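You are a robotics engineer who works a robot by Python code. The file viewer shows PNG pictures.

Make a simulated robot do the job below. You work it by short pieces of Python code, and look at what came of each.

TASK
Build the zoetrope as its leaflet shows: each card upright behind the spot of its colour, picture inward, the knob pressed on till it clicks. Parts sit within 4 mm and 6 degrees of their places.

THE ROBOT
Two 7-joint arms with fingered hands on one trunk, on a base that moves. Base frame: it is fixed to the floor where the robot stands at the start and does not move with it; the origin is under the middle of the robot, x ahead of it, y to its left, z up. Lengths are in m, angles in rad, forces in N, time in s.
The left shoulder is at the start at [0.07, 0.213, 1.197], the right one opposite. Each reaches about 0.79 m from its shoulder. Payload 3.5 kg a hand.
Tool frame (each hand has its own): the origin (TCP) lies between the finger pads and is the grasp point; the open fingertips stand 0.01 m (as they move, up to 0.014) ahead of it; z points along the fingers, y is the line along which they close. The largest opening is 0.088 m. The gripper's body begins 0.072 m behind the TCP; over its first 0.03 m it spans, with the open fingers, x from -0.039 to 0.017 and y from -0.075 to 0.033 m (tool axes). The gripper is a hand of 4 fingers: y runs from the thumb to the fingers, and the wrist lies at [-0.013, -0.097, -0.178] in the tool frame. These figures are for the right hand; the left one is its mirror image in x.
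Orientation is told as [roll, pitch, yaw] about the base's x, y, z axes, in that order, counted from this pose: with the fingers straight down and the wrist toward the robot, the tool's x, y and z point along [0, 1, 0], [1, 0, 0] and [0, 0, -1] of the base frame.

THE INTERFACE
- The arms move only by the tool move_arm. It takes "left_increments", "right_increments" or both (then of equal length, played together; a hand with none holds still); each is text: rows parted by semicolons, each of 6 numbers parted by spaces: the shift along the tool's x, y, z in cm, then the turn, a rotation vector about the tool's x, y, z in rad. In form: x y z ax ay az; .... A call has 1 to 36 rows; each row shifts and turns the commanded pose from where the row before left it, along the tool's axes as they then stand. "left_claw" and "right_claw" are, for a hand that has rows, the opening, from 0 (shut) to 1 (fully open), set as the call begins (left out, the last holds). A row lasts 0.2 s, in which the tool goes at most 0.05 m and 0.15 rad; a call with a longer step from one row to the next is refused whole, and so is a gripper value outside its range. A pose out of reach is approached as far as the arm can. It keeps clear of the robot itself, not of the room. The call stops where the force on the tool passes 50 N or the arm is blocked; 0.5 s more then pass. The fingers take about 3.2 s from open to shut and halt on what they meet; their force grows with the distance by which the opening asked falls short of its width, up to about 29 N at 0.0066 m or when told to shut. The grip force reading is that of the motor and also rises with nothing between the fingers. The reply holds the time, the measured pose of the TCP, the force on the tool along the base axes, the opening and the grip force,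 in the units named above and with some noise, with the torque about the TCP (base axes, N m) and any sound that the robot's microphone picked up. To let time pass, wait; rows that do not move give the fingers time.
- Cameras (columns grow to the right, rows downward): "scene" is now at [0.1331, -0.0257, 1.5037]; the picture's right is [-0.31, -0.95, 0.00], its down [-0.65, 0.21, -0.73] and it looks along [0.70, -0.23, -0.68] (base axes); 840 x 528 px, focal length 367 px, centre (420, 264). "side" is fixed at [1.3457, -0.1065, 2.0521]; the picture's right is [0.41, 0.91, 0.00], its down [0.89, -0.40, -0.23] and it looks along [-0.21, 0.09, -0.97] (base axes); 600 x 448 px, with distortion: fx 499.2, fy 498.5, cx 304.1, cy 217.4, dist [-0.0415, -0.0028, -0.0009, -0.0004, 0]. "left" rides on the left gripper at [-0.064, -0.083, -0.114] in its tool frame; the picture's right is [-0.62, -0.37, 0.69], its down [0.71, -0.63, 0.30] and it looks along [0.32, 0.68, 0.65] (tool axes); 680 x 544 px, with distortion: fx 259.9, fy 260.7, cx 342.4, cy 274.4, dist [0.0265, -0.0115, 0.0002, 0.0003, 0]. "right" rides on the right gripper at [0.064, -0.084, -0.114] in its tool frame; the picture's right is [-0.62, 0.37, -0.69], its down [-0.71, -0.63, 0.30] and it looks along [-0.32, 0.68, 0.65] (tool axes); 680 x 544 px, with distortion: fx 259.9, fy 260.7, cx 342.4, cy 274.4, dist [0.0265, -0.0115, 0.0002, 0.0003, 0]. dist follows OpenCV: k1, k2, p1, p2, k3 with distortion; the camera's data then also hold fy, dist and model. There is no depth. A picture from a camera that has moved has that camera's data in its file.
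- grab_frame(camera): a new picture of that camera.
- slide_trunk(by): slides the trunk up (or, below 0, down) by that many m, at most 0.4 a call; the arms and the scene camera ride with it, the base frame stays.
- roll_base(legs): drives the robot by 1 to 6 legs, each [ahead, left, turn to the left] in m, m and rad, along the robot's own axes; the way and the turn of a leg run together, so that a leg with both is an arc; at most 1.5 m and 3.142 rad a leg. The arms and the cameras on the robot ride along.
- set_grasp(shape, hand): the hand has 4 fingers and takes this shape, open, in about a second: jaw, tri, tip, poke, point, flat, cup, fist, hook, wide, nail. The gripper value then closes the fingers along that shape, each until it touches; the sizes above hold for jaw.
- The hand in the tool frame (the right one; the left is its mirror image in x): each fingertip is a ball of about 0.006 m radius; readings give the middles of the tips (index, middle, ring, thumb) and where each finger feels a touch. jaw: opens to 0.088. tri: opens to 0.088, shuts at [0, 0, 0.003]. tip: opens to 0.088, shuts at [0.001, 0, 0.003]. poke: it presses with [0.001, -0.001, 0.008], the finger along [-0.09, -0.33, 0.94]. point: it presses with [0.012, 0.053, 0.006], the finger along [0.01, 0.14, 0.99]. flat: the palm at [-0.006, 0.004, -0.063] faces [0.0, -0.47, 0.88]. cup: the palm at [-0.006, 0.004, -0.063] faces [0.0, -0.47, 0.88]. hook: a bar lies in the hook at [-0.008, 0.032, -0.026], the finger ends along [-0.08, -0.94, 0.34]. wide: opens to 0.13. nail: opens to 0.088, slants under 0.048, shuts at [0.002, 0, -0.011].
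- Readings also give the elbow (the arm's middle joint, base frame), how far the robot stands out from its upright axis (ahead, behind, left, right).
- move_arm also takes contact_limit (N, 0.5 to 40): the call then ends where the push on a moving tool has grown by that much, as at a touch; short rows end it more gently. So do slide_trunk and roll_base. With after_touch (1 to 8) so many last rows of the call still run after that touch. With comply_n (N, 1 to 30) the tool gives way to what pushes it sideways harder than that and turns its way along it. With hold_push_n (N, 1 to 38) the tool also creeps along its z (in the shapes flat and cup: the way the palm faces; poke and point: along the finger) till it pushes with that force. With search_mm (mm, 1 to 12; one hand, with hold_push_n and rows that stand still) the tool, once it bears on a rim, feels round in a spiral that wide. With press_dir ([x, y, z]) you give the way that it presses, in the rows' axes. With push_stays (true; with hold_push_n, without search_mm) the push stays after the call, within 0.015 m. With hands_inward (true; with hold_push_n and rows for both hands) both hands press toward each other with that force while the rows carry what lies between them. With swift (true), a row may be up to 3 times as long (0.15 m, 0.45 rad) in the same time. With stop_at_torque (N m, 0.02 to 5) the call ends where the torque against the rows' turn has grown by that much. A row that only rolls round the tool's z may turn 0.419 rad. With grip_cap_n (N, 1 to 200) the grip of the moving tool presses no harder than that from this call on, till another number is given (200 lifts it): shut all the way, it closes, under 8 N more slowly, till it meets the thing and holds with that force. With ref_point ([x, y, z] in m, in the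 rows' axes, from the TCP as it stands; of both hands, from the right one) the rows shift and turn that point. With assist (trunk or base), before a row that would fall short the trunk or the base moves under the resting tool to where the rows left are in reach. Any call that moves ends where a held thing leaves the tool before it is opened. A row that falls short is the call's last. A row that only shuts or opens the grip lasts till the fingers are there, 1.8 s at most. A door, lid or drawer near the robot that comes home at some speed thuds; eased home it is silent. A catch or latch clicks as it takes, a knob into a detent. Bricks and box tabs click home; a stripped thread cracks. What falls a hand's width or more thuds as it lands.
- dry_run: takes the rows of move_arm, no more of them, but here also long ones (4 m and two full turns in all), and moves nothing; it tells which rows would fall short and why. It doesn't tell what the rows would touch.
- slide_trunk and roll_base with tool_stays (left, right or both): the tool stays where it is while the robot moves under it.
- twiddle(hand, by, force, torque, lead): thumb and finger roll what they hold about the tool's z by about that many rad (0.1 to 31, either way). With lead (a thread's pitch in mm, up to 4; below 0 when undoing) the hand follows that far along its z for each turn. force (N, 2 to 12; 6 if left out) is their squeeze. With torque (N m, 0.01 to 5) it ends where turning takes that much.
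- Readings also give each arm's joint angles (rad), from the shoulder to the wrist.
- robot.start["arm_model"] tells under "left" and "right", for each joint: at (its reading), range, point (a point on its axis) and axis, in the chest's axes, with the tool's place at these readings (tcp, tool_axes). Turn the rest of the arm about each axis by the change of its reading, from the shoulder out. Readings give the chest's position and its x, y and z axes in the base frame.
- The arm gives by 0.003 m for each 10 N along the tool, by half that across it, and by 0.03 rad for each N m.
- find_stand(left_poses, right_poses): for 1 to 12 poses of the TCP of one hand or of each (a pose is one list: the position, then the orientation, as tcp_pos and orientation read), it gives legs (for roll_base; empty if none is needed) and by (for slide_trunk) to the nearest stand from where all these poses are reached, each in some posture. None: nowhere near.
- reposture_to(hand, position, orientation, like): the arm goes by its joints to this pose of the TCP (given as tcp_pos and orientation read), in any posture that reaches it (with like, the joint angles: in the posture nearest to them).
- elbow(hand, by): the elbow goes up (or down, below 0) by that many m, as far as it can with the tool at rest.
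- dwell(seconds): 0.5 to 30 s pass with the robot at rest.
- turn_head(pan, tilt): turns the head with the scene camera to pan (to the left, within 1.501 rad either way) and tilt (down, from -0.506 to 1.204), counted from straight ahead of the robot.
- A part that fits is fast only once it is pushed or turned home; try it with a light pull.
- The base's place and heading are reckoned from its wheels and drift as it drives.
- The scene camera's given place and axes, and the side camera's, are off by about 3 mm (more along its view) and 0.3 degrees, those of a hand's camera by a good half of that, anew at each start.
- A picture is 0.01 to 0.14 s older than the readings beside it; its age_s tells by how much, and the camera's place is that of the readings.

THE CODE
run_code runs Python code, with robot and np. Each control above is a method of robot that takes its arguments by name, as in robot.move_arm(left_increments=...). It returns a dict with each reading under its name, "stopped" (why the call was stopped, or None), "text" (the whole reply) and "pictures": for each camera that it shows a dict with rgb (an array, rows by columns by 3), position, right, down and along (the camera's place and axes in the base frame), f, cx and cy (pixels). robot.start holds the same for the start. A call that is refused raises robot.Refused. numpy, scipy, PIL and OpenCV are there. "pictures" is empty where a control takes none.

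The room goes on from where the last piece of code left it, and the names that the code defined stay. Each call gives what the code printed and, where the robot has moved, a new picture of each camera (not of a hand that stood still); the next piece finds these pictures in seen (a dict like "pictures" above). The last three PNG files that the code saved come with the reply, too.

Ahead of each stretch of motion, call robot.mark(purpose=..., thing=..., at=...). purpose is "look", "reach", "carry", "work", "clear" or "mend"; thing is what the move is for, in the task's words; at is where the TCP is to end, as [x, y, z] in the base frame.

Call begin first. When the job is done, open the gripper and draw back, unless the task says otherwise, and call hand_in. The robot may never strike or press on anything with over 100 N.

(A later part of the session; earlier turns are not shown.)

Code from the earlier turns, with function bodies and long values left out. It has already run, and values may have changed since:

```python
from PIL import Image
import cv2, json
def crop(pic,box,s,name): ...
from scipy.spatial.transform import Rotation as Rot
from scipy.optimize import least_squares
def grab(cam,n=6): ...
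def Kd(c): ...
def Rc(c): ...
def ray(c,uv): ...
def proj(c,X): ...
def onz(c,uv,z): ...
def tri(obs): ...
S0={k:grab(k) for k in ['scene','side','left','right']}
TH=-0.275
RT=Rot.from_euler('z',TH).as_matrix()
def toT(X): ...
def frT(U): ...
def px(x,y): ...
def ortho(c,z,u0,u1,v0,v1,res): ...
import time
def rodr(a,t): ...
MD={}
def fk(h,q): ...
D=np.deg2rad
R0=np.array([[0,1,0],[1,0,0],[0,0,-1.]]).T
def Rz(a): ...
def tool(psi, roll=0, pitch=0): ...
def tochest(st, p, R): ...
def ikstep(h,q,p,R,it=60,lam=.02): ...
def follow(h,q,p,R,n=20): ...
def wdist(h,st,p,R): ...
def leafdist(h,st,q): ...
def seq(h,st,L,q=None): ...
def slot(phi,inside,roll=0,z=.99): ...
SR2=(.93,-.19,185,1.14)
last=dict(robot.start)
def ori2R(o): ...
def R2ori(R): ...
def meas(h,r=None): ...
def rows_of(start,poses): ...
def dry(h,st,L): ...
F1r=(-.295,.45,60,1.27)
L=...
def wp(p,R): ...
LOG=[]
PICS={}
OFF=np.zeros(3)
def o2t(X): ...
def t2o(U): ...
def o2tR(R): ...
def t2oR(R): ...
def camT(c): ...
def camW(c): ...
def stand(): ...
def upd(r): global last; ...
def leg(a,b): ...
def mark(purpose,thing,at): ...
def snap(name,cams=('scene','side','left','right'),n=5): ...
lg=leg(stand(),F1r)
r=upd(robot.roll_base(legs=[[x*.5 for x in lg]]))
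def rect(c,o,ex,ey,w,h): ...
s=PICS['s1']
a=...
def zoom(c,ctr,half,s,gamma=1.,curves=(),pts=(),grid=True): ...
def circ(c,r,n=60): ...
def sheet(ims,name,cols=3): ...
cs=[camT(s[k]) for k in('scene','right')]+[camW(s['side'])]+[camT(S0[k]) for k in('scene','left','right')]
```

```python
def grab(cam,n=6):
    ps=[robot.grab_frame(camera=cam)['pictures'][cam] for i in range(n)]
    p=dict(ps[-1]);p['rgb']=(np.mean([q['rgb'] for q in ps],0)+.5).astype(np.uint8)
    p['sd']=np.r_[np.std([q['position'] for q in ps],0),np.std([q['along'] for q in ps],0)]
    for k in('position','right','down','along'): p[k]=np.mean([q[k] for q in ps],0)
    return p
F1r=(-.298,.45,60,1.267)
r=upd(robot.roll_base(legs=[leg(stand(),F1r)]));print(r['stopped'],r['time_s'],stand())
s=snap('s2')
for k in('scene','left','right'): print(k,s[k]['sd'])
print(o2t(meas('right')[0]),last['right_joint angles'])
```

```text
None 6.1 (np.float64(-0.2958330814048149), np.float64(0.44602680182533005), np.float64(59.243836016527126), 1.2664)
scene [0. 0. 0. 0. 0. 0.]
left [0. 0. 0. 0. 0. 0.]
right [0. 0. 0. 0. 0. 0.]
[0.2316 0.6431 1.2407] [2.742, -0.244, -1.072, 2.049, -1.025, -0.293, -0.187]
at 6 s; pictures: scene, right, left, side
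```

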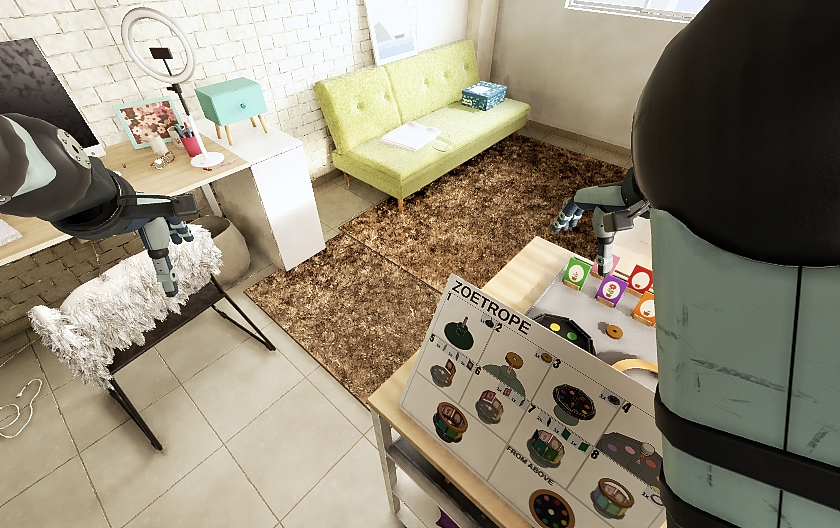

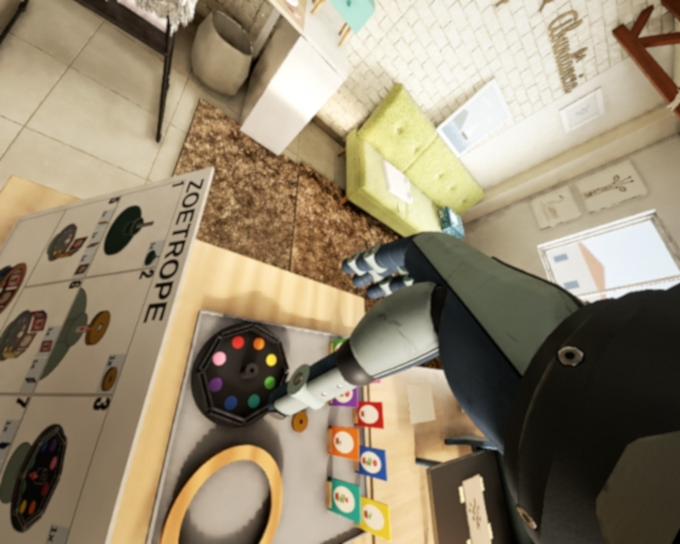

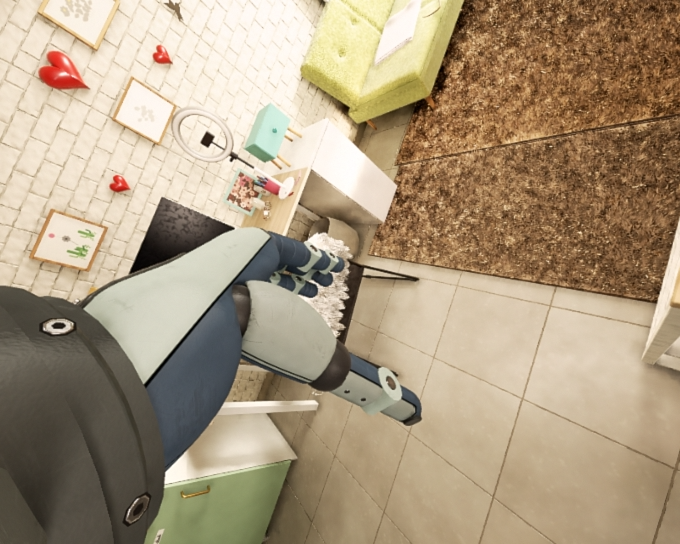

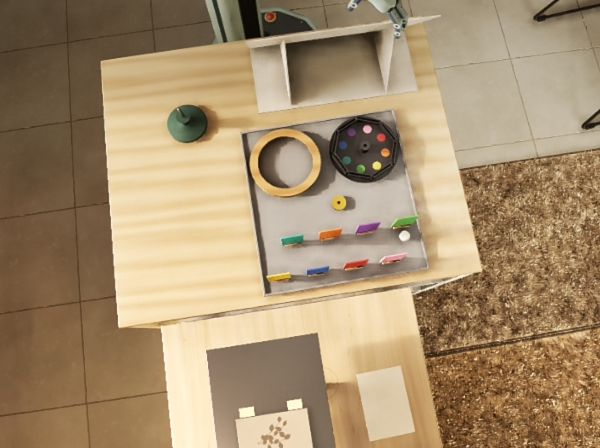

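```python
for k in PICS:
    for h in('right','left'):
        p,R=meas(h,PICS[k]['r']);c=PICS[k][h];print(k,h,R.T@(c['position']-p),Rot.from_matrix(R.T@Rc(c).T).as_rotvec())
s=PICS['s2'];c=camT(s['right'])
CARD={'teal':(.5651,.4363),'orange':(.5641,.5244),'purple':(.5631,.6132),'green':(.5616,.7032),'yellow':(.646,.3945),'blue':(.6445,.4828),'red':(.6424,.5717),'pink':(.6411,.6593)}
cv=[np.array([[u,v-.027,.867],[u,v-.027,.956],[u,v+.027,.956],[u,v+.027,.867]]) for u,v in CARD.values()]
Image.fromarray(zoom(c,(290,420),125,6,curves=cv,pts=[[.483,.562,.879],[.354,.648,.895]],gamma=.75)).save('a.png')
Image.fromarray(zoom(camT(PICS['s1']['left']),(560,75),90,8,curves=cv)).save('b.png')
Image.fromarray(zoom(camT(s['scene']),(600,320),75,9,curves=cv,pts=[[.483,.562,.879]],gamma=.75)).save('c.png')
```

```text
s0 right [ 0.0636 -0.0833 -0.1149] [-0.7865  0.7646  2.2404]
s0 left [-0.0659 -0.0829 -0.1146] [-0.7834 -0.7628 -2.2435]
s1 right [ 0.0625 -0.0836 -0.1141] [-0.7845  0.7615  2.2436]
s1 left [-0.066  -0.0823 -0.1148] [-0.785  -0.7629 -2.2437]
s2 right [ 0.0659 -0.0833 -0.1148] [-0.7877  0.7616  2.2404]
s2 left [-0.0644 -0.0843 -0.1146] [-0.7851 -0.7617 -2.2422]
at 6 s; pictures: a.png, b.png, c.png
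```

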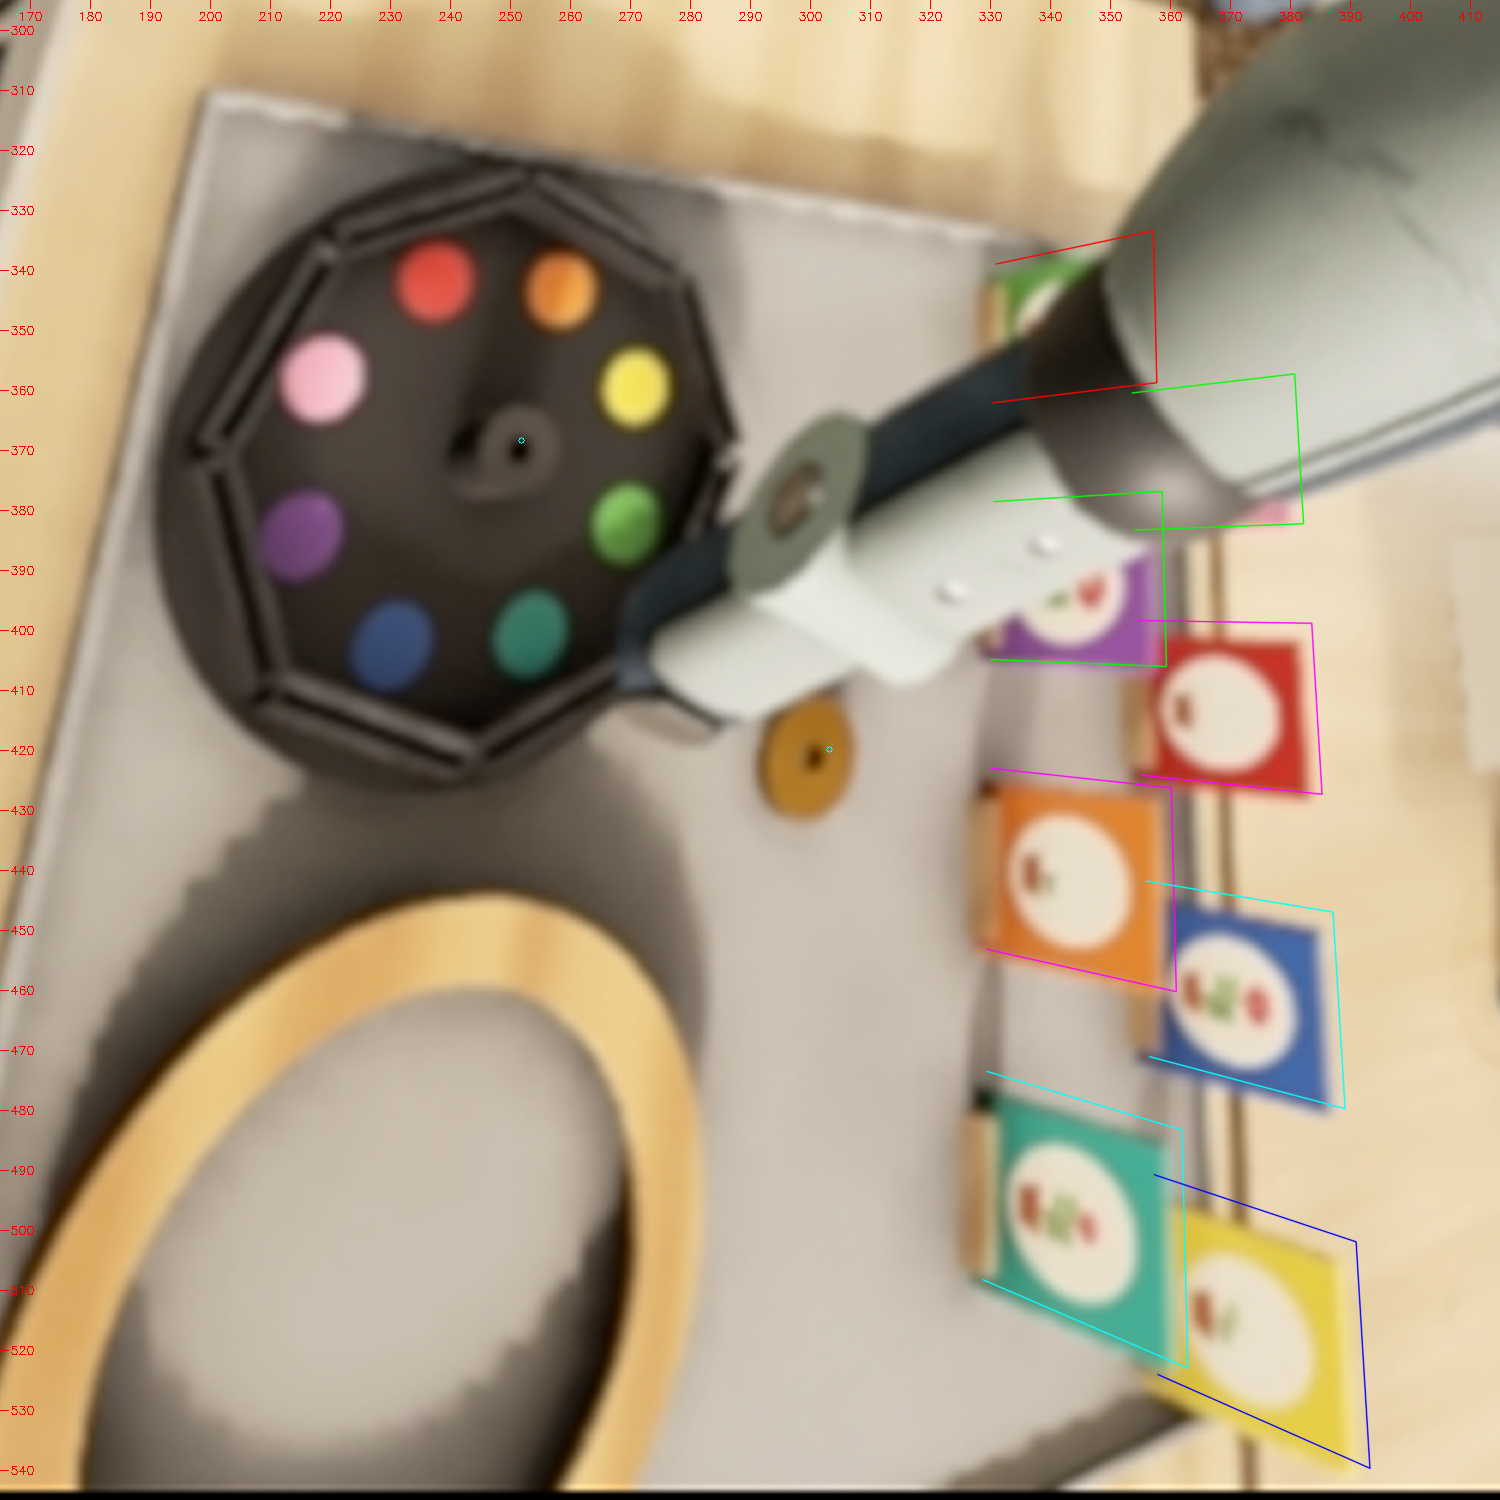

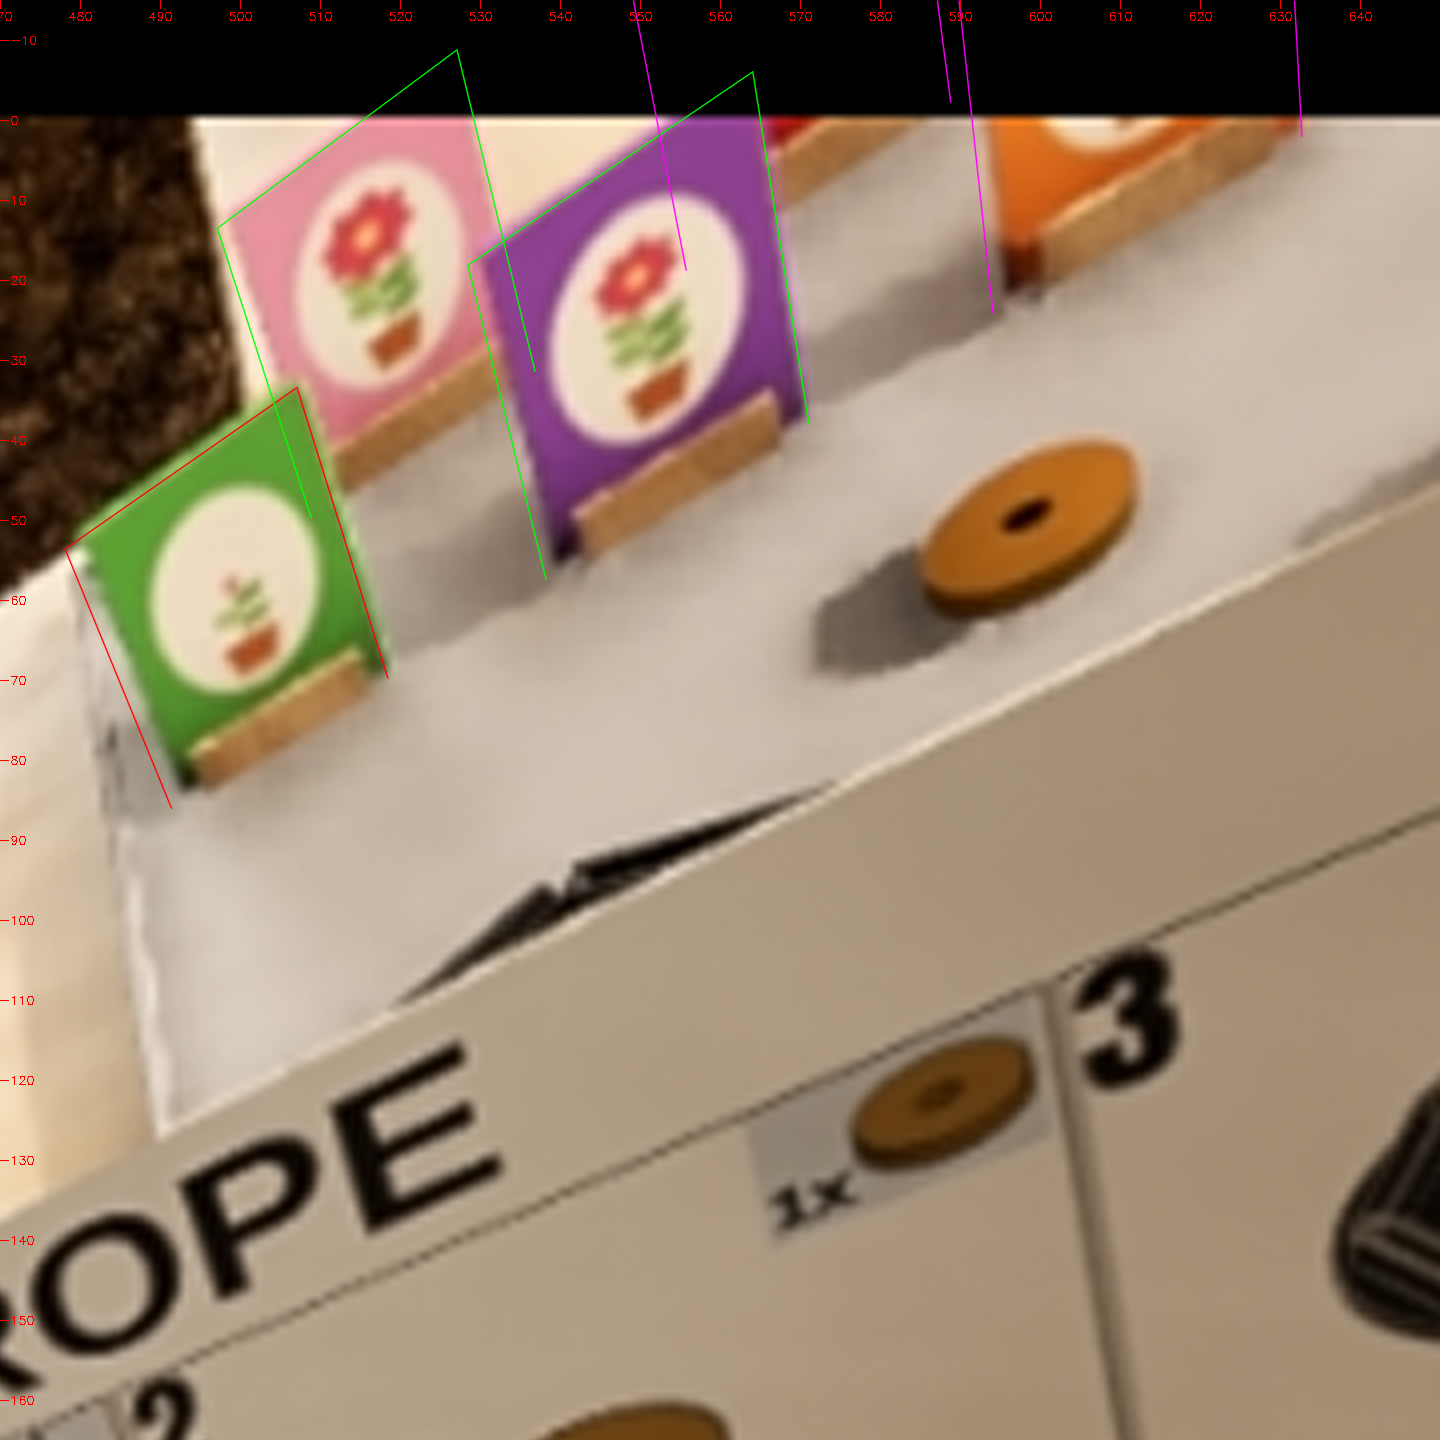

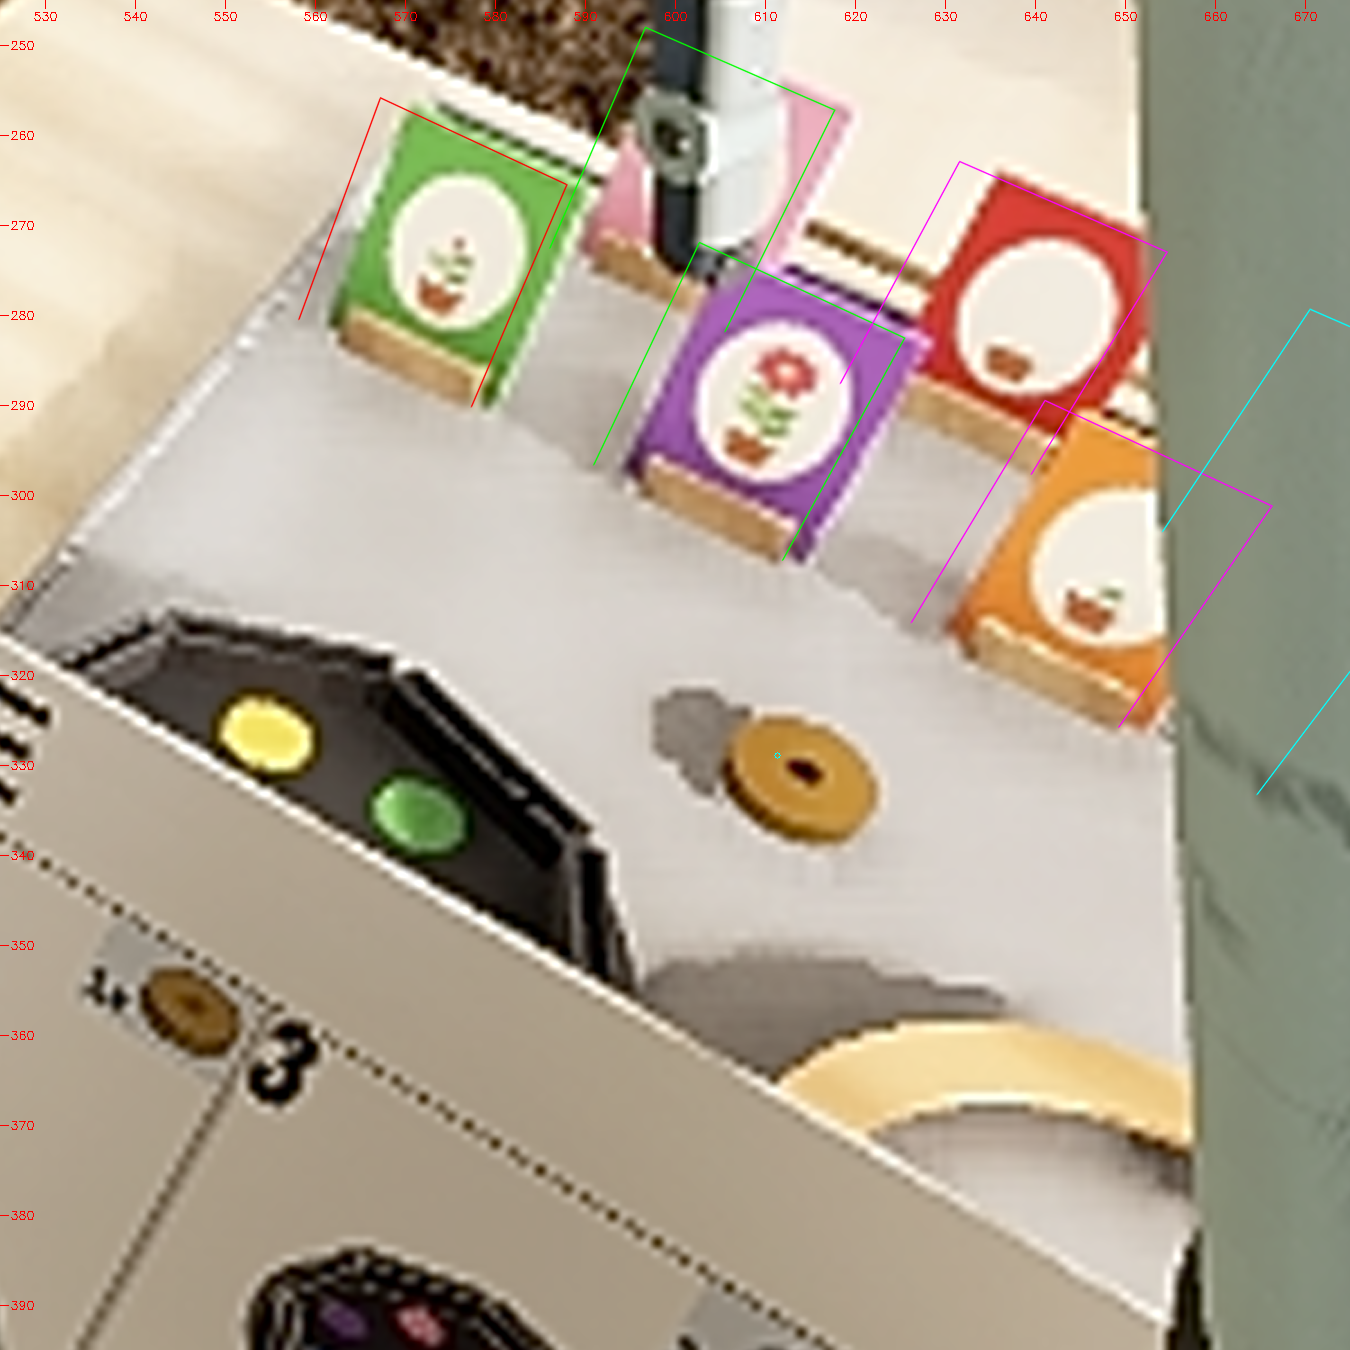

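```python
for k in PICS:
    a,b=PICS[k]['right'],PICS[k]['left'];print(k,Rc(a)@(b['position']-a['position']),Rot.from_matrix(Rc(a)@Rc(b).T).as_rotvec(),Rc(a)@(PICS[k]['scene']['position']-a['position']))
COL=['green','yellow','orange','red','pink','purple','blue','teal']
STID={'s0':'st0','s1':'st1','s2':'st2'}
Q={'m_'+k:np.zeros(6) for k in('scene','side','left','right')}
Q.update(st0=np.zeros(3),st1=np.array([0.,0,0]),st2=np.array([.004,.004,0]))
Q.update(washer=np.array([.483,.562,.879]),wash_r=np.array([.0175,.0035]),disc=np.array([.354,.648,.873,D(-20)]),spot=np.array([.051,.0105]),
  stand=np.array([.22,.2113]),collar=np.array([.912,.0165]),foot=np.array([.866,.051]),cardsz=np.array([.025,.867,.955]),oval=np.array([.0195,.03,.913]),table=np.array([0,0,.702,.877,.861,.002]))
for n,(u,v) in CARD.items(): Q['c_'+n]=np.array([u,v,.017])
SIG={'m_scene':[.003]*3+[.005]*3,'m_side':[.004]*3+[.005]*3,'m_left':[.0017]*3+[.003]*3,'m_right':[.0017]*3+[.003]*3}
def cam(sn,k,q=None):
    q=q or Q;c=dict(PICS[sn][k])
    if '_R' not in PICS[sn][k]: PICS[sn][k]['_R']=Rc(c)
    R=PICS[sn][k]['_R'].T;m=q['m_'+k];p=c['position']+R@m[:3];R=R@cv2.Rodrigues(m[3:])[0]
    p=toT(p);R=RT.T@R
    if k!='side':
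        o=q[STID[sn]];Z=Rz(o[2]);p=Z@p+[o[0],o[1],0];R=Z@R
        if 'e_'+sn+k in q: e=q['e_'+sn+k];p=p+e[:3];R=cv2.Rodrigues(e[3:])[0]@R
    c['position']=p;c['right'],c['down'],c['along']=R.T;return c
def line(a,b,n=12): return np.linspace(a,b,n)
def m_spots(which=range(8),key='disc'):
    def f(q,c):
        d=q[key];return [circ([d[0]+q['spot'][0]*np.cos(d[3]+i*np.pi/4),d[1]+q['spot'][0]*np.sin(d[3]+i*np.pi/4),d[2]],q['spot'][1],17) for i in which]
    return f
def arc(ctr,r,a0,a1,n=20):
    t=np.linspace(a0,a1,n);return np.array(ctr)+r*np.c_[np.cos(t),np.sin(t),0*t]
def far(ctr,r,c,w=1.5,n=20,near=False):
    a=np.arctan2(ctr[1]-c['position'][1],ctr[0]-c['position'][0])+(np.pi if near else 0);return arc(ctr,r,a-w,a+w,n)
def m_washer(q,c): return [far(q['washer'],q['wash_r'][0],c,1.7),circ(q['washer'],q['wash_r'][1],9)]
def m_stand(q,c): return [far([*q['stand'],q['foot'][0]],q['foot'][1],c,1.6,30),far([*q['stand'],q['table'][4]],q['foot'][1],c,1.3,30,True)]
def m_collar(q,c): return [circ([*q['stand'],q['collar'][0]],q['collar'][1],30)]
def cardpts(q,n,L):
    u,v,a=q['c_'+n];return np.array(L)@Rz(a).T+[u,v,0]
def m_cards(names,oval=True):
    def f(q,c):
        w,z0,z1=q['cardsz'];o=[]
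        for n in names:
            t=.0015*np.sign(q['c_'+n][0]-c['position'][0]);sg=np.sign(q['c_'+n][1]-c['position'][1])
            o+=[cardpts(q,n,line([t,-w*.8,z1],[t,w*.8,z1],6)),cardpts(q,n,line([t*sg,-w,z0+.03],[t*sg,-w,z1-.008],6)),cardpts(q,n,line([-t*sg,w,z0+.03],[-t*sg,w,z1-.008],6))]
            if oval and t>0:
                a=np.linspace(0,2*np.pi,21);o.append(cardpts(q,n,np.c_[0*a-.0015,q['oval'][0]*np.cos(a),q['oval'][2]+q['oval'][1]*np.sin(a)]))
        return o
    return f
def m_table(segs):
    def f(q,c):
        u0,v0,L,W,z,a=q['table'];o=[]
        for e,s0,s1 in segs:
            A={'r':([s0*L,0],[s1*L,0]),'l':([s0*L,W],[s1*L,W]),'f':([0,s0*W],[0,s1*W]),'b':([L,s0*W],[L,s1*W])}[e]
            o.append(line([*A[0],0],[*A[1],0],10)@Rz(a).T+[u0,v0,z])
        return o
    return f
def fproj(c,X):
    Y=(X-c['position'])@np.array([c['right'],c['down'],c['along']]).T;x=Y[:,0]/Y[:,2];y=Y[:,1]/Y[:,2];r2=x*x+y*y
    k1,k2,p1,p2,_=c.get('dist',np.zeros(5));g=1+k1*r2+k2*r2*r2
    return np.c_[c['f']*(x*g+2*p1*x*y+p2*(r2+2*x*x))+c['cx'],c.get('fy',c['f'])*(y*g+p1*(r2+2*y*y)+2*p2*x*y)+c['cy']]
def edges(c,curves,rad,thr=4):
    uv=[fproj(c,C) for C in curves];tg=np.vstack([np.gradient(u,axis=0) for u in uv]);uv=np.vstack(uv)
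    n=np.c_[-tg[:,1],tg[:,0]];n/=np.linalg.norm(n,axis=1)[:,None]+1e-12;t=np.c_[n[:,1],-n[:,0]]
    s=np.arange(-rad-1,rad+1.01,.25);im=cv2.GaussianBlur(c['rgb'].astype(np.float32),(0,0),.5);pr=0
    for k in(-.7,0,.7):
        M=(uv[:,None]+k*t[:,None]+s[None,:,None]*n[:,None]).astype(np.float32);pr=pr+cv2.remap(im,M[...,0],M[...,1],cv2.INTER_CUBIC,borderMode=cv2.BORDER_REPLICATE)/3
    g=np.linalg.norm(pr[:,4:]-pr[:,:-4],axis=2);s=s[2:-2]
    pk=(g[:,1:-1]>=g[:,:-2])&(g[:,1:-1]>=g[:,2:]);sc_=g[:,1:-1]*pk*np.exp(-.5*(s[1:-1]/(.8*rad))**2)
    j=sc_.argmax(1)+1;i=np.arange(len(j));a,b,cc=g[i,j-1],g[i,j],g[i,j+1];d=s[j]+.25*np.clip(.5*(a-cc)/(a-2*b+cc-1e-9),-.5,.5)
    H,W=im.shape[:2];ok=(sc_.max(1)>thr)&(uv[:,0]>3)&(uv[:,1]>3)&(uv[:,0]<W-4)&(uv[:,1]<H-4)
    if 'mask' in c: ok&=~c['mask'][np.clip(uv[:,1],0,H-1).astype(int),np.clip(uv[:,0],0,W-1).astype(int)]
    return uv+d[:,None]*n,n,ok
def fit(obs,free,rads=(4,2.5,1.5),pri={},pts=(),sig=.5,quiet=False):
    idx={};k=0
    for n in free: idx[n]=slice(k,k+len(Q[n]));k+=len(Q[n])
    def un(x): return {**Q,**{n:x[s] for n,s in idx.items()}}
    x=np.concatenate([Q[n] for n in free]).astype(float)
    pr={**{n:(np.zeros(6),np.array(SIG[n])) for n in free if n in SIG},**pri}
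    for rad in rads:
        q=un(x);E=[]
        for sn,kk,ms in obs:
            c=cam(sn,kk,q);E.append(edges(c,[C for m in ms for C in m(q,c)],rad))
        def res(x,split=False):
            q=un(x);o=[]
            for (sn,kk,ms),(tg,n,ok) in zip(obs,E):
                c=cam(sn,kk,q);e=((fproj(c,np.vstack([C for m in ms for C in m(q,c)]))-tg)*n).sum(1)[ok]
                w=rad/4;o.append(e if split else np.sign(e)*w*np.sqrt(np.log1p((e/w)**2))/sig)
            if split: return o
            for sn,kk,f,uv,sg in pts: o.append((fproj(cam(sn,kk,q),np.array([f(q)]))[0]-uv)/sg)
            for n,(mu,sg) in pr.items(): o.append((q[n]-mu)/sg)
            return np.concatenate(o)
        sol=least_squares(res,x,x_scale=.001,max_nfev=12);x=sol.x
    Q.update({n:x[s].copy() for n,s in idx.items()});sdv=np.sqrt(np.diag(np.linalg.pinv(sol.jac.T@sol.jac)))
    if not quiet:
        print(' '.join(f'{o[0]}/{o[1]}:{len(e)},{np.median(np.abs(e)):.2f}' for o,e in zip(obs,res(x,True))))
        for n,s in idx.items(): print(n,Q[n],'+-',sdv[s])
def show(o,s=None,ctr=None,half=None,gamma=.8,size=600):
    c=cam(o[0],o[1]);cv=[C for m in o[2] for C in m(Q,c)];uv=fproj(c,np.vstack(cv));uv=np.clip(uv,0,[c['rgb'].shape[1],c['rgb'].shape[0]])
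    ctr=(uv.min(0)+uv.max(0))/2 if ctr is None else ctr;half=half or (uv.max(0)-uv.min(0)).max()/2+10
    return zoom(c,ctr,half,size/2/half,gamma,curves=cv)
OBS=[('s0','side',[m_spots(),m_washer,m_stand,m_cards(COL),m_table([('r',.05,.95),('l',.1,.95),('f',.02,.4),('b',.01,.1),('b',.82,.98)])]),
('s0','scene',[m_stand,m_collar,m_cards(['green','purple','orange','teal','yellow']),m_table([('r',.05,.95),('b',.01,.1)])]),
('s0','left',[m_stand,m_collar,m_cards(['teal','yellow'])]),
('s0','right',[m_stand,m_washer,m_cards(['orange','teal','yellow'])]),
('s1','scene',[m_stand,m_collar,m_washer,m_cards(['green','purple','orange','teal','yellow']),m_table([('l',.7,.95)])]),
('s1','left',[m_washer,m_cards(['green','purple']),m_table([('l',.5,.95)])]),
('s1','right',[m_stand,m_collar,m_washer,m_spots([0,1,2,3,7]),m_cards(['green','purple','orange'])]),
('s2','scene',[m_washer,m_spots([0,1]),m_cards(['green','purple']),m_table([('l',.6,.95)])]),
('s2','right',[m_washer,m_spots(),m_cards(['red','orange','teal','blue','yellow']),m_table([('l',.4,.9)])])]
t=time.time()
fit(OBS[:1],['disc'],pri={'disc':(Q['disc'].copy(),np.array([1,1,.001,1]))},quiet=True)
fit(OBS[4:],['st1','st2'],rads=(6,4),quiet=True)
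fit(OBS,[k for k in Q if k!='st0'],pri={'c_'+n:(Q['c_'+n].copy(),np.array([.01,.01,.01])) for n in COL});print(time.time()-t)
sheet([show(o) for o in OBS],'a.png')
```

```text
s0 [-0.1811 -0.3448 -0.0682] [-0.0003 -0.7471  1.6414] [-0.096  -0.1172 -0.3772]
s1 [-0.1796 -0.3467 -0.0687] [ 0.0013 -0.7464  1.6425] [-0.0953 -0.1172 -0.3778]
s2 [-0.1794 -0.3451 -0.0697] [ 0.0003 -0.7464  1.6446] [-0.0944 -0.1159 -0.3784]
s0/side:386,0.16 s0/scene:289,0.13 s0/left:149,0.13 s0/right:184,0.20 s1/scene:305,0.13 s1/left:99,0.09 s1/right:304,0.22 s2/scene:141,0.16 s2/right:336,0.16
m_scene [ 0.0004  0.0028  0.0056 -0.0012  0.     -0.0015] +- [0.0013 0.0013 0.0014 0.0009 0.0012 0.0011]
m_side [ 0.0021 -0.0032 -0.0017 -0.0049 -0.002  -0.0002] +- [0.0022 0.0023 0.0022 0.0014 0.0012 0.0017]
m_left [ 0.0001 -0.0012  0.0012 -0.0024 -0.0007  0.004 ] +- [0.0012 0.0012 0.0012 0.0014 0.001  0.0015]
m_right [-0.0001  0.0009 -0.0035 -0.0004  0.003  -0.0042] +- [0.0012 0.0013 0.0011 0.0011 0.0011 0.0011]
st1 [0.0028 0.0006 0.0008] +- [0.0007 0.0009 0.0006]
st2 [0.0085 0.0005 0.0099] +- [0.0015 0.0017 0.0011]
washer [0.4866 0.5613 0.8737] +- [0.0017 0.0015 0.0018]
wash_r [0.0174 0.0036] +- [0.0002 0.0002]
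disc [ 0.3573  0.6466  0.8718 -0.3288] +- [0.0015 0.0015 0.0018 0.0024]
spot [0.0539 0.0109] +- [0.0002 0.0001]
stand [0.2201 0.2124] +- [0.0012 0.0011]
collar [0.9094 0.0179] +- [0.0016 0.0001]
foot [0.8696 0.0513] +- [0.0017 0.0002]
cardsz [ 0.0252 -0.0577  0.9513] +- [0.0001 0.4768 0.0016]
oval [0.0184 0.0286 0.9128] +- [0.0001 0.0002 0.0017]
table [ 0.0018 -0.0025  0.7048  0.877   0.8614  0.004 ] +- [0.0014 0.0013 0.0017 0.002  0.0017 0.0018]
c_teal [0.5698 0.4363 0.0167] +- [0.0018 0.0015 0.0085]
c_orange [0.5683 0.5254 0.0173] +- [0.0018 0.0015 0.0085]
c_purple [0.5663 0.6139 0.0205] +- [0.0018 0.0016 0.0087]
c_green [0.565  0.7029 0.0178] +- [0.0018 0.0017 0.0086]
c_yellow [0.6509 0.3939 0.0165] +- [0.0019 0.0015 0.0088]
c_blue [0.6492 0.483  0.0166] +- [0.0019 0.0016 0.0093]
c_red [0.6465 0.5722 0.0187] +- [0.0019 0.0017 0.0093]
c_pink [0.6469 0.661  0.0178] +- [0.002  0.0025 0.0095]
15.669387817382812
at 6 s; pictures: a.png
```

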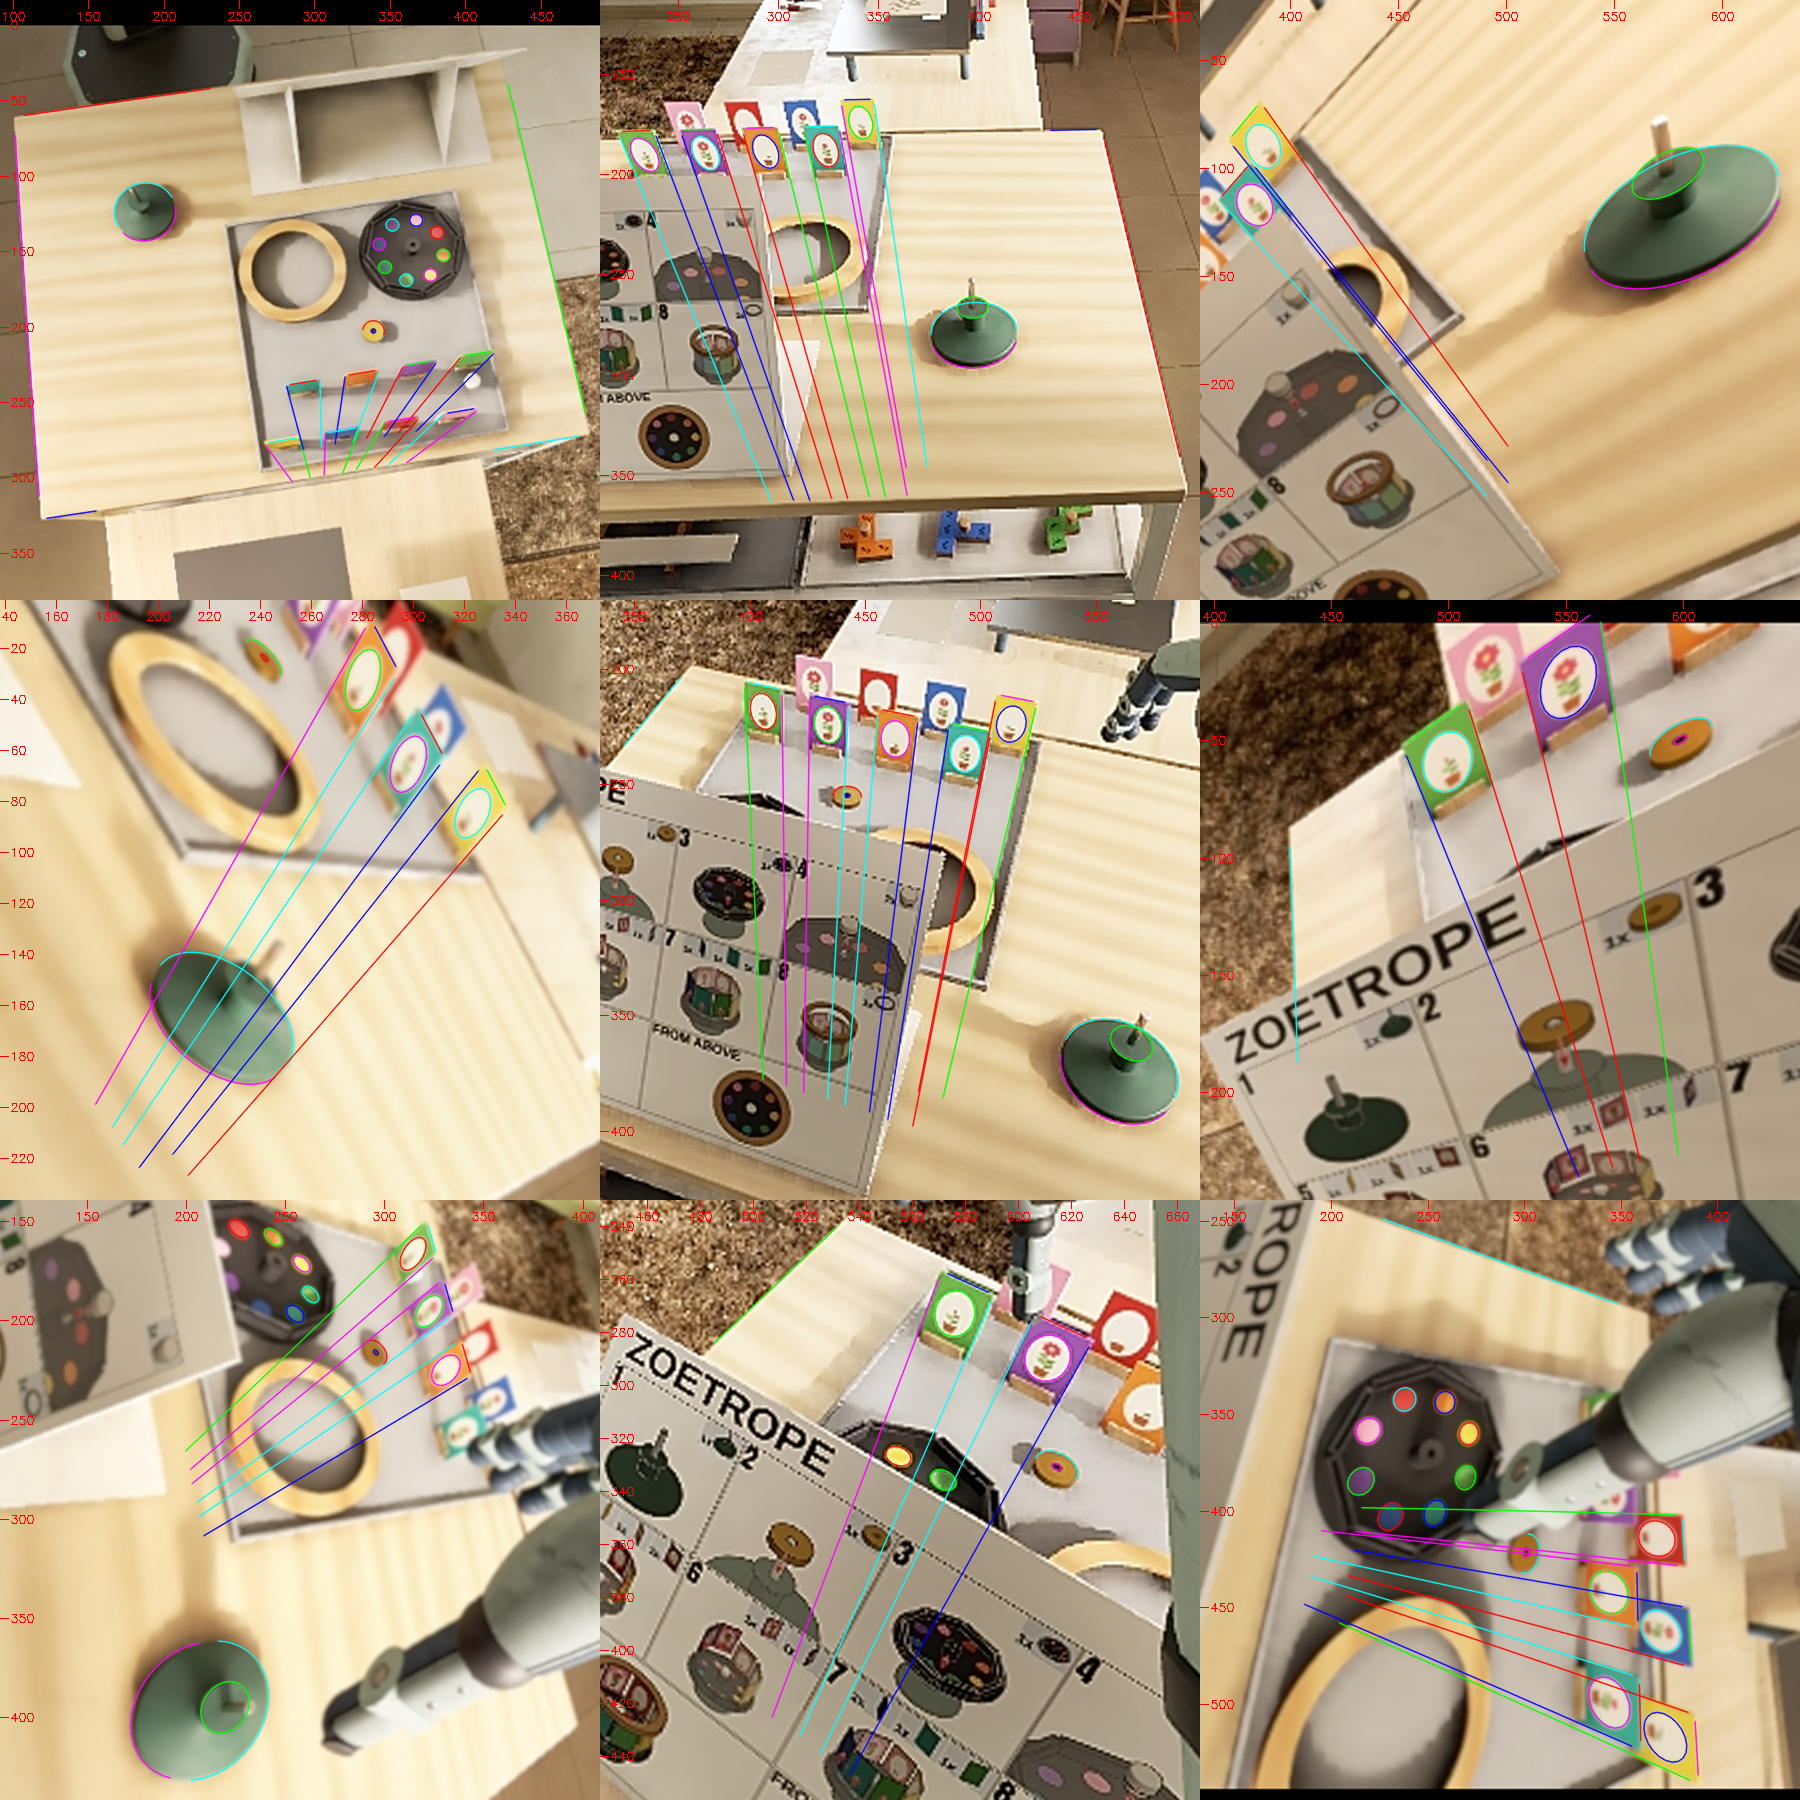

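```python
Q['cardsz'][1]=.865
PRI={'c_'+n:(Q['c_'+n].copy(),np.array([.01,.01,.01])) for n in COL};PRI['cardsz']=(Q['cardsz'].copy(),np.array([.01,1e-5,.01]))
fit(OBS,[k for k in Q if k!='st0'],pri=PRI,rads=(2.5,1.5),quiet=True)
for k in('st2','washer','disc','stand','collar','cardsz','table','m_right'):print(k,Q[k])
ST='st2';OFF[:]=Q[ST]
def snap(name,cams=('scene','side','left','right'),n=5):
    PICS[name]={k:grab(k,n) for k in cams};PICS[name]['r']={k:v for k,v in last.items() if k!='pictures'};STID[name]=ST;return PICS[name]
r=upd(robot.set_grasp(shape='tri',hand='right'));print(r['right_fingertips'],r['right_finger_gap'],r['right_tcp_pos'],PICS['s2']['r']['right_tcp_pos'])
s=snap('s3')
for k in('scene','left','right'):print(k,s[k]['position']-PICS['s2'][k]['position'],s[k]['along']-PICS['s2'][k]['along'])
from scipy.interpolate import BSpline
def tpose(h,r=None):
    p,R=meas(h,r);return o2t(p),o2tR(R)
def par(R):
    M=R@R0.T;a=Rot.from_matrix(M).as_euler('ZXY',degrees=True);return a   # psi, roll, pitch
def path(W,v=.04,w=.13,acc=.34):
    # W: rows [u,v,z,psi,roll,pitch]; control points of a smooth curve
    W=np.array([list(x)+[0]*(6-len(x)) for x in W],float);n=len(W);k=min(2,n-1)
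    C=BSpline(np.r_[[0]*k,np.linspace(0,1,n-k+1),[1]*k],W,k)(np.linspace(0,1,600));d=np.diff(C,axis=0)
    s=np.r_[0,np.cumsum(np.maximum(np.linalg.norm(d[:,:3],axis=1)/v,np.linalg.norm(D(d[:,3:]),axis=1)/w)+1e-12)]
    N=1
    while True:
        i=np.arange(N);sp=np.minimum(1,np.minimum(i+1,N-i)*acc)
        if sp.sum()>=s[-1]: break
        N+=1
    ss=np.cumsum(sp)/sp.sum()*s[-1];X=np.stack([np.interp(ss,s,C[:,j]) for j in range(6)],1)
    return [(x[:3],tool(*x[3:])) for x in X]
def here(h,near=None):
    p,R=cur(h);a=par(R)
    if near is not None: a[0]=near+(a[0]-near+180)%360-180
    return np.r_[p,a]
MOUNT={h:(np.mean([meas(h,PICS[k]['r'])[1].T@(PICS[k][h]['position']-meas(h,PICS[k]['r'])[0]) for k in PICS],0),Rot.from_matrix([meas(h,PICS[k]['r'])[1].T@Rc(PICS[k][h]).T for k in PICS]).mean().as_matrix()) for h in('left','right')}
print(MOUNT)
def cur(h): return tpose(h)
LEAF=np.array([[.03+.146*a,b,.861+.264*a] for a in np.linspace(0,1,16) for b in np.linspace(.398,.82,22)])
def sim(h,poses,st=None,q=None,verbose=False):
    st=st or stand();q=np.array(last[h+'_joint angles']) if q is None else q;we=0;cl=np.full(5,9.);mg=9
    for p,R in poses:
        q,e=ikstep(h,q,*tochest(st,p,R));we=max(we,e)
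        P,Rr,pts,_=fk(h,q);ch=np.vstack([pts[[1,3,4,5]],P,P+Rr@MOUNT[h][0]])@Rz(D(st[2])).T+[st[0],st[1],st[3]]
        dd=[np.linalg.norm(np.linspace(ch[i],ch[i+1],10)[:,None]-LEAF[None],axis=2).min() for i in range(5)];cl=np.minimum(cl,dd)
        mg=min(mg,np.minimum(q-MD[h]['rng'][:,0],MD[h]['rng'][:,1]-q).min())
        if verbose: print(np.round(q,2),np.round(dd,3))
    print(f'rows {len(poses)} err {we:.4f} margin {mg:.2f} wd {wdist(h,st,p,R):.3f} leaflet(up,fore,wrist,hand,cam)',np.round(cl,3),'q',np.round(q,2),'elbow',np.round(ch[1],3));return q
def rows(h,poses): return rows_of(cur(h),poses)
def check(h,poses):
    q=sim(h,poses);print(robot.dry_run(**{h+'_increments':rows(h,poses)})['text'].split('\n')[0]);return q
print(stand(),here('right'),par(tool(30,10,5)))
w=Q['washer']
ps=path([here('right'),[.45,.57,1.2,35],[w[0],w[1],.93,30]]);q=check('right',ps)
q=sim('right',path([[w[0],w[1],.93,30],[w[0],w[1],.874,30]]),q=q)
q=sim('right',path([[w[0],w[1],.874,30],[w[0],w[1],1.05,30],[.42,.25,1.08,10],[.22,.212,1.05,0],[.22,.212,.915,0]]),q=q)
```

```text
st2 [0.0099 0.0004 0.0102]
washer [0.488  0.5612 0.8737]
disc [ 0.3588  0.6465  0.8717 -0.3296]
stand [0.2209 0.2122]
collar [0.9092 0.0179]
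cardsz [0.0251 0.865  0.9514]
table [ 0.0026 -0.0028  0.7051  0.8776  0.8612  0.0033]
m_right [-0.0001  0.0011 -0.0033 -0.0007  0.0037 -0.0032]
[[0.0073, 0.0487, 0.0028], [-0.0074, 0.051, 0.0027], [-0.0205, -0.0061, -0.0439], [-0.0006, -0.05, 0.0009]] 0.0863 [0.8729, 0.243, 1.242] [0.8752, 0.2448, 1.2407]
scene [-0.0016 -0.0024  0.0002] [0.0008 0.0009 0.0012]
left [-0.0009 -0.0013 -0.0008] [-0.0004  0.001   0.0008]
right [-0.0002 -0.0024  0.0001] [-0.0003  0.0009  0.    ]
{'left': (array([-0.0655, -0.0835, -0.1146]), array([[-0.6206,  0.7138,  0.3246],
       [-0.3684, -0.6309,  0.6828],
       [ 0.6921,  0.3042,  0.6545]])), 'right': (array([ 0.064 , -0.083 , -0.1144]), array([[-0.6196, -0.7145, -0.3249],
       [ 0.3684, -0.6302,  0.6835],
       [-0.6931,  0.3038,  0.6537]]))}
(np.float64(-0.2904876815162727), np.float64(0.44339273320426587), np.float64(59.827104518882855), 1.2675) [ 0.2332  0.6435  1.242  59.7697  0.0573  0.1146] [30. 10.  5.]
rows 14 err 0.0001 margin 0.18 wd 0.520 leaflet(up,fore,wrist,hand,cam) [0.173 0.155 0.205 0.134 0.134] q [ 1.8   0.58 -0.69  1.13 -0.55  0.08  0.17] elbow [0.198 0.509 1.302]
every row is in reach
rows 4 err 0.0001 margin 0.93 wd 0.540 leaflet(up,fore,wrist,hand,cam) [0.129 0.117 0.201 0.236 0.227] q [ 1.61  0.62 -0.57  0.98 -0.5   0.11  0.21] elbow [0.203 0.502 1.252]
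rows 20 err 0.0002 margin 0.22 wd 0.327 leaflet(up,fore,wrist,hand,cam) [0.14  0.126 0.201 0.19  0.12 ] q [ 2.75  1.22 -1.81  2.12 -1.11  0.58 -0.89] elbow [0.186 0.269 1.339]
at 7 s; pictures: scene, side
```

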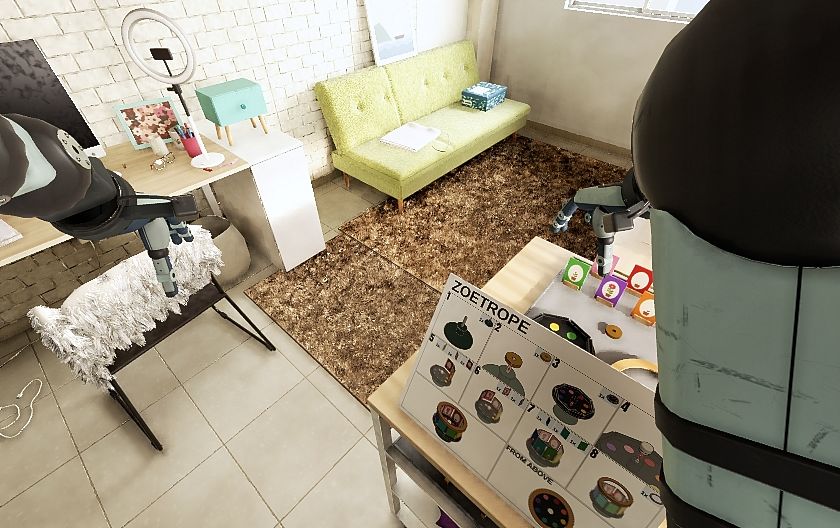

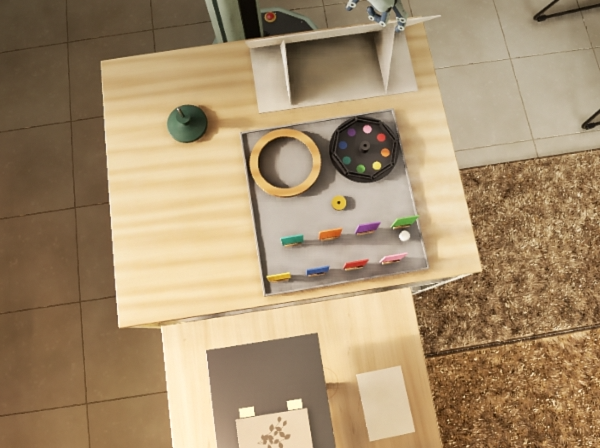

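```python
for k in('scene','left','right'):
    a,b=[PICS[n][k]['rgb'].mean(2)[:200,:].astype(np.float32) for n in('s2','s3')];print(k,cv2.phaseCorrelate(a,b))
def rep(h,r):
    extra={k:v for k,v in r.items() if k not in robot.start and k!='pictures'}
    print('t',r['time_s'],'stop',r['stopped'],'at',here(h),'F',o2tR(np.eye(3))@r[h+'_force'],'T',r[h+'_torque'],'gap',r[h+'_finger_gap'],'grip',r[h+'_grasp_force'],'\n  q',r[h+'_joint angles'],'elbow',o2t(r[h+'_elbow']),extra)
def move(h,poses,claw=None,**kw):
    a={h+'_increments':poses if isinstance(poses,str) else rows(h,poses)}
    if claw is not None: a[h+'_claw']=float(claw)
    r=upd(robot.move_arm(**a,**kw));rep(h,r);return r
mark('reach','washer',[w[0],w[1],.874])
r=move('right',ps,claw=.62);print(r['right_fingertips'])
s=snap('w1')
```

```text
scene ((0.07879789035956719, 0.4664034211541832), 0.9248703067832523)
left ((0.4922168193311336, 0.36782282320633897), 0.691867385758294)
right ((-0.40398671904290495, 0.19991234909110744), 0.8428954910702176)
t 10.9 stop None at [ 0.4889  0.5626  0.9311 30.0904  0.1146  0.1146] F [-0.6999 -0.101  -0.9   ] T [-0.02, 0.0, 0.01] gap 0.0552 grip 0.0 
  q [1.84, 0.593, -0.695, 1.164, -0.55, 0.079, 0.129] elbow [0.1985 0.5082 1.3083] {"right joints allow a turn about the tool's z of": [1.571, -0.524]}
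[[0.008, 0.0329, 0.0026], [-0.0074, 0.0336, 0.0025], [-0.0213, -0.0058, -0.0456], [0.0003, -0.0344, 0.0028]]
at 11 s; pictures: scene, right, side
```

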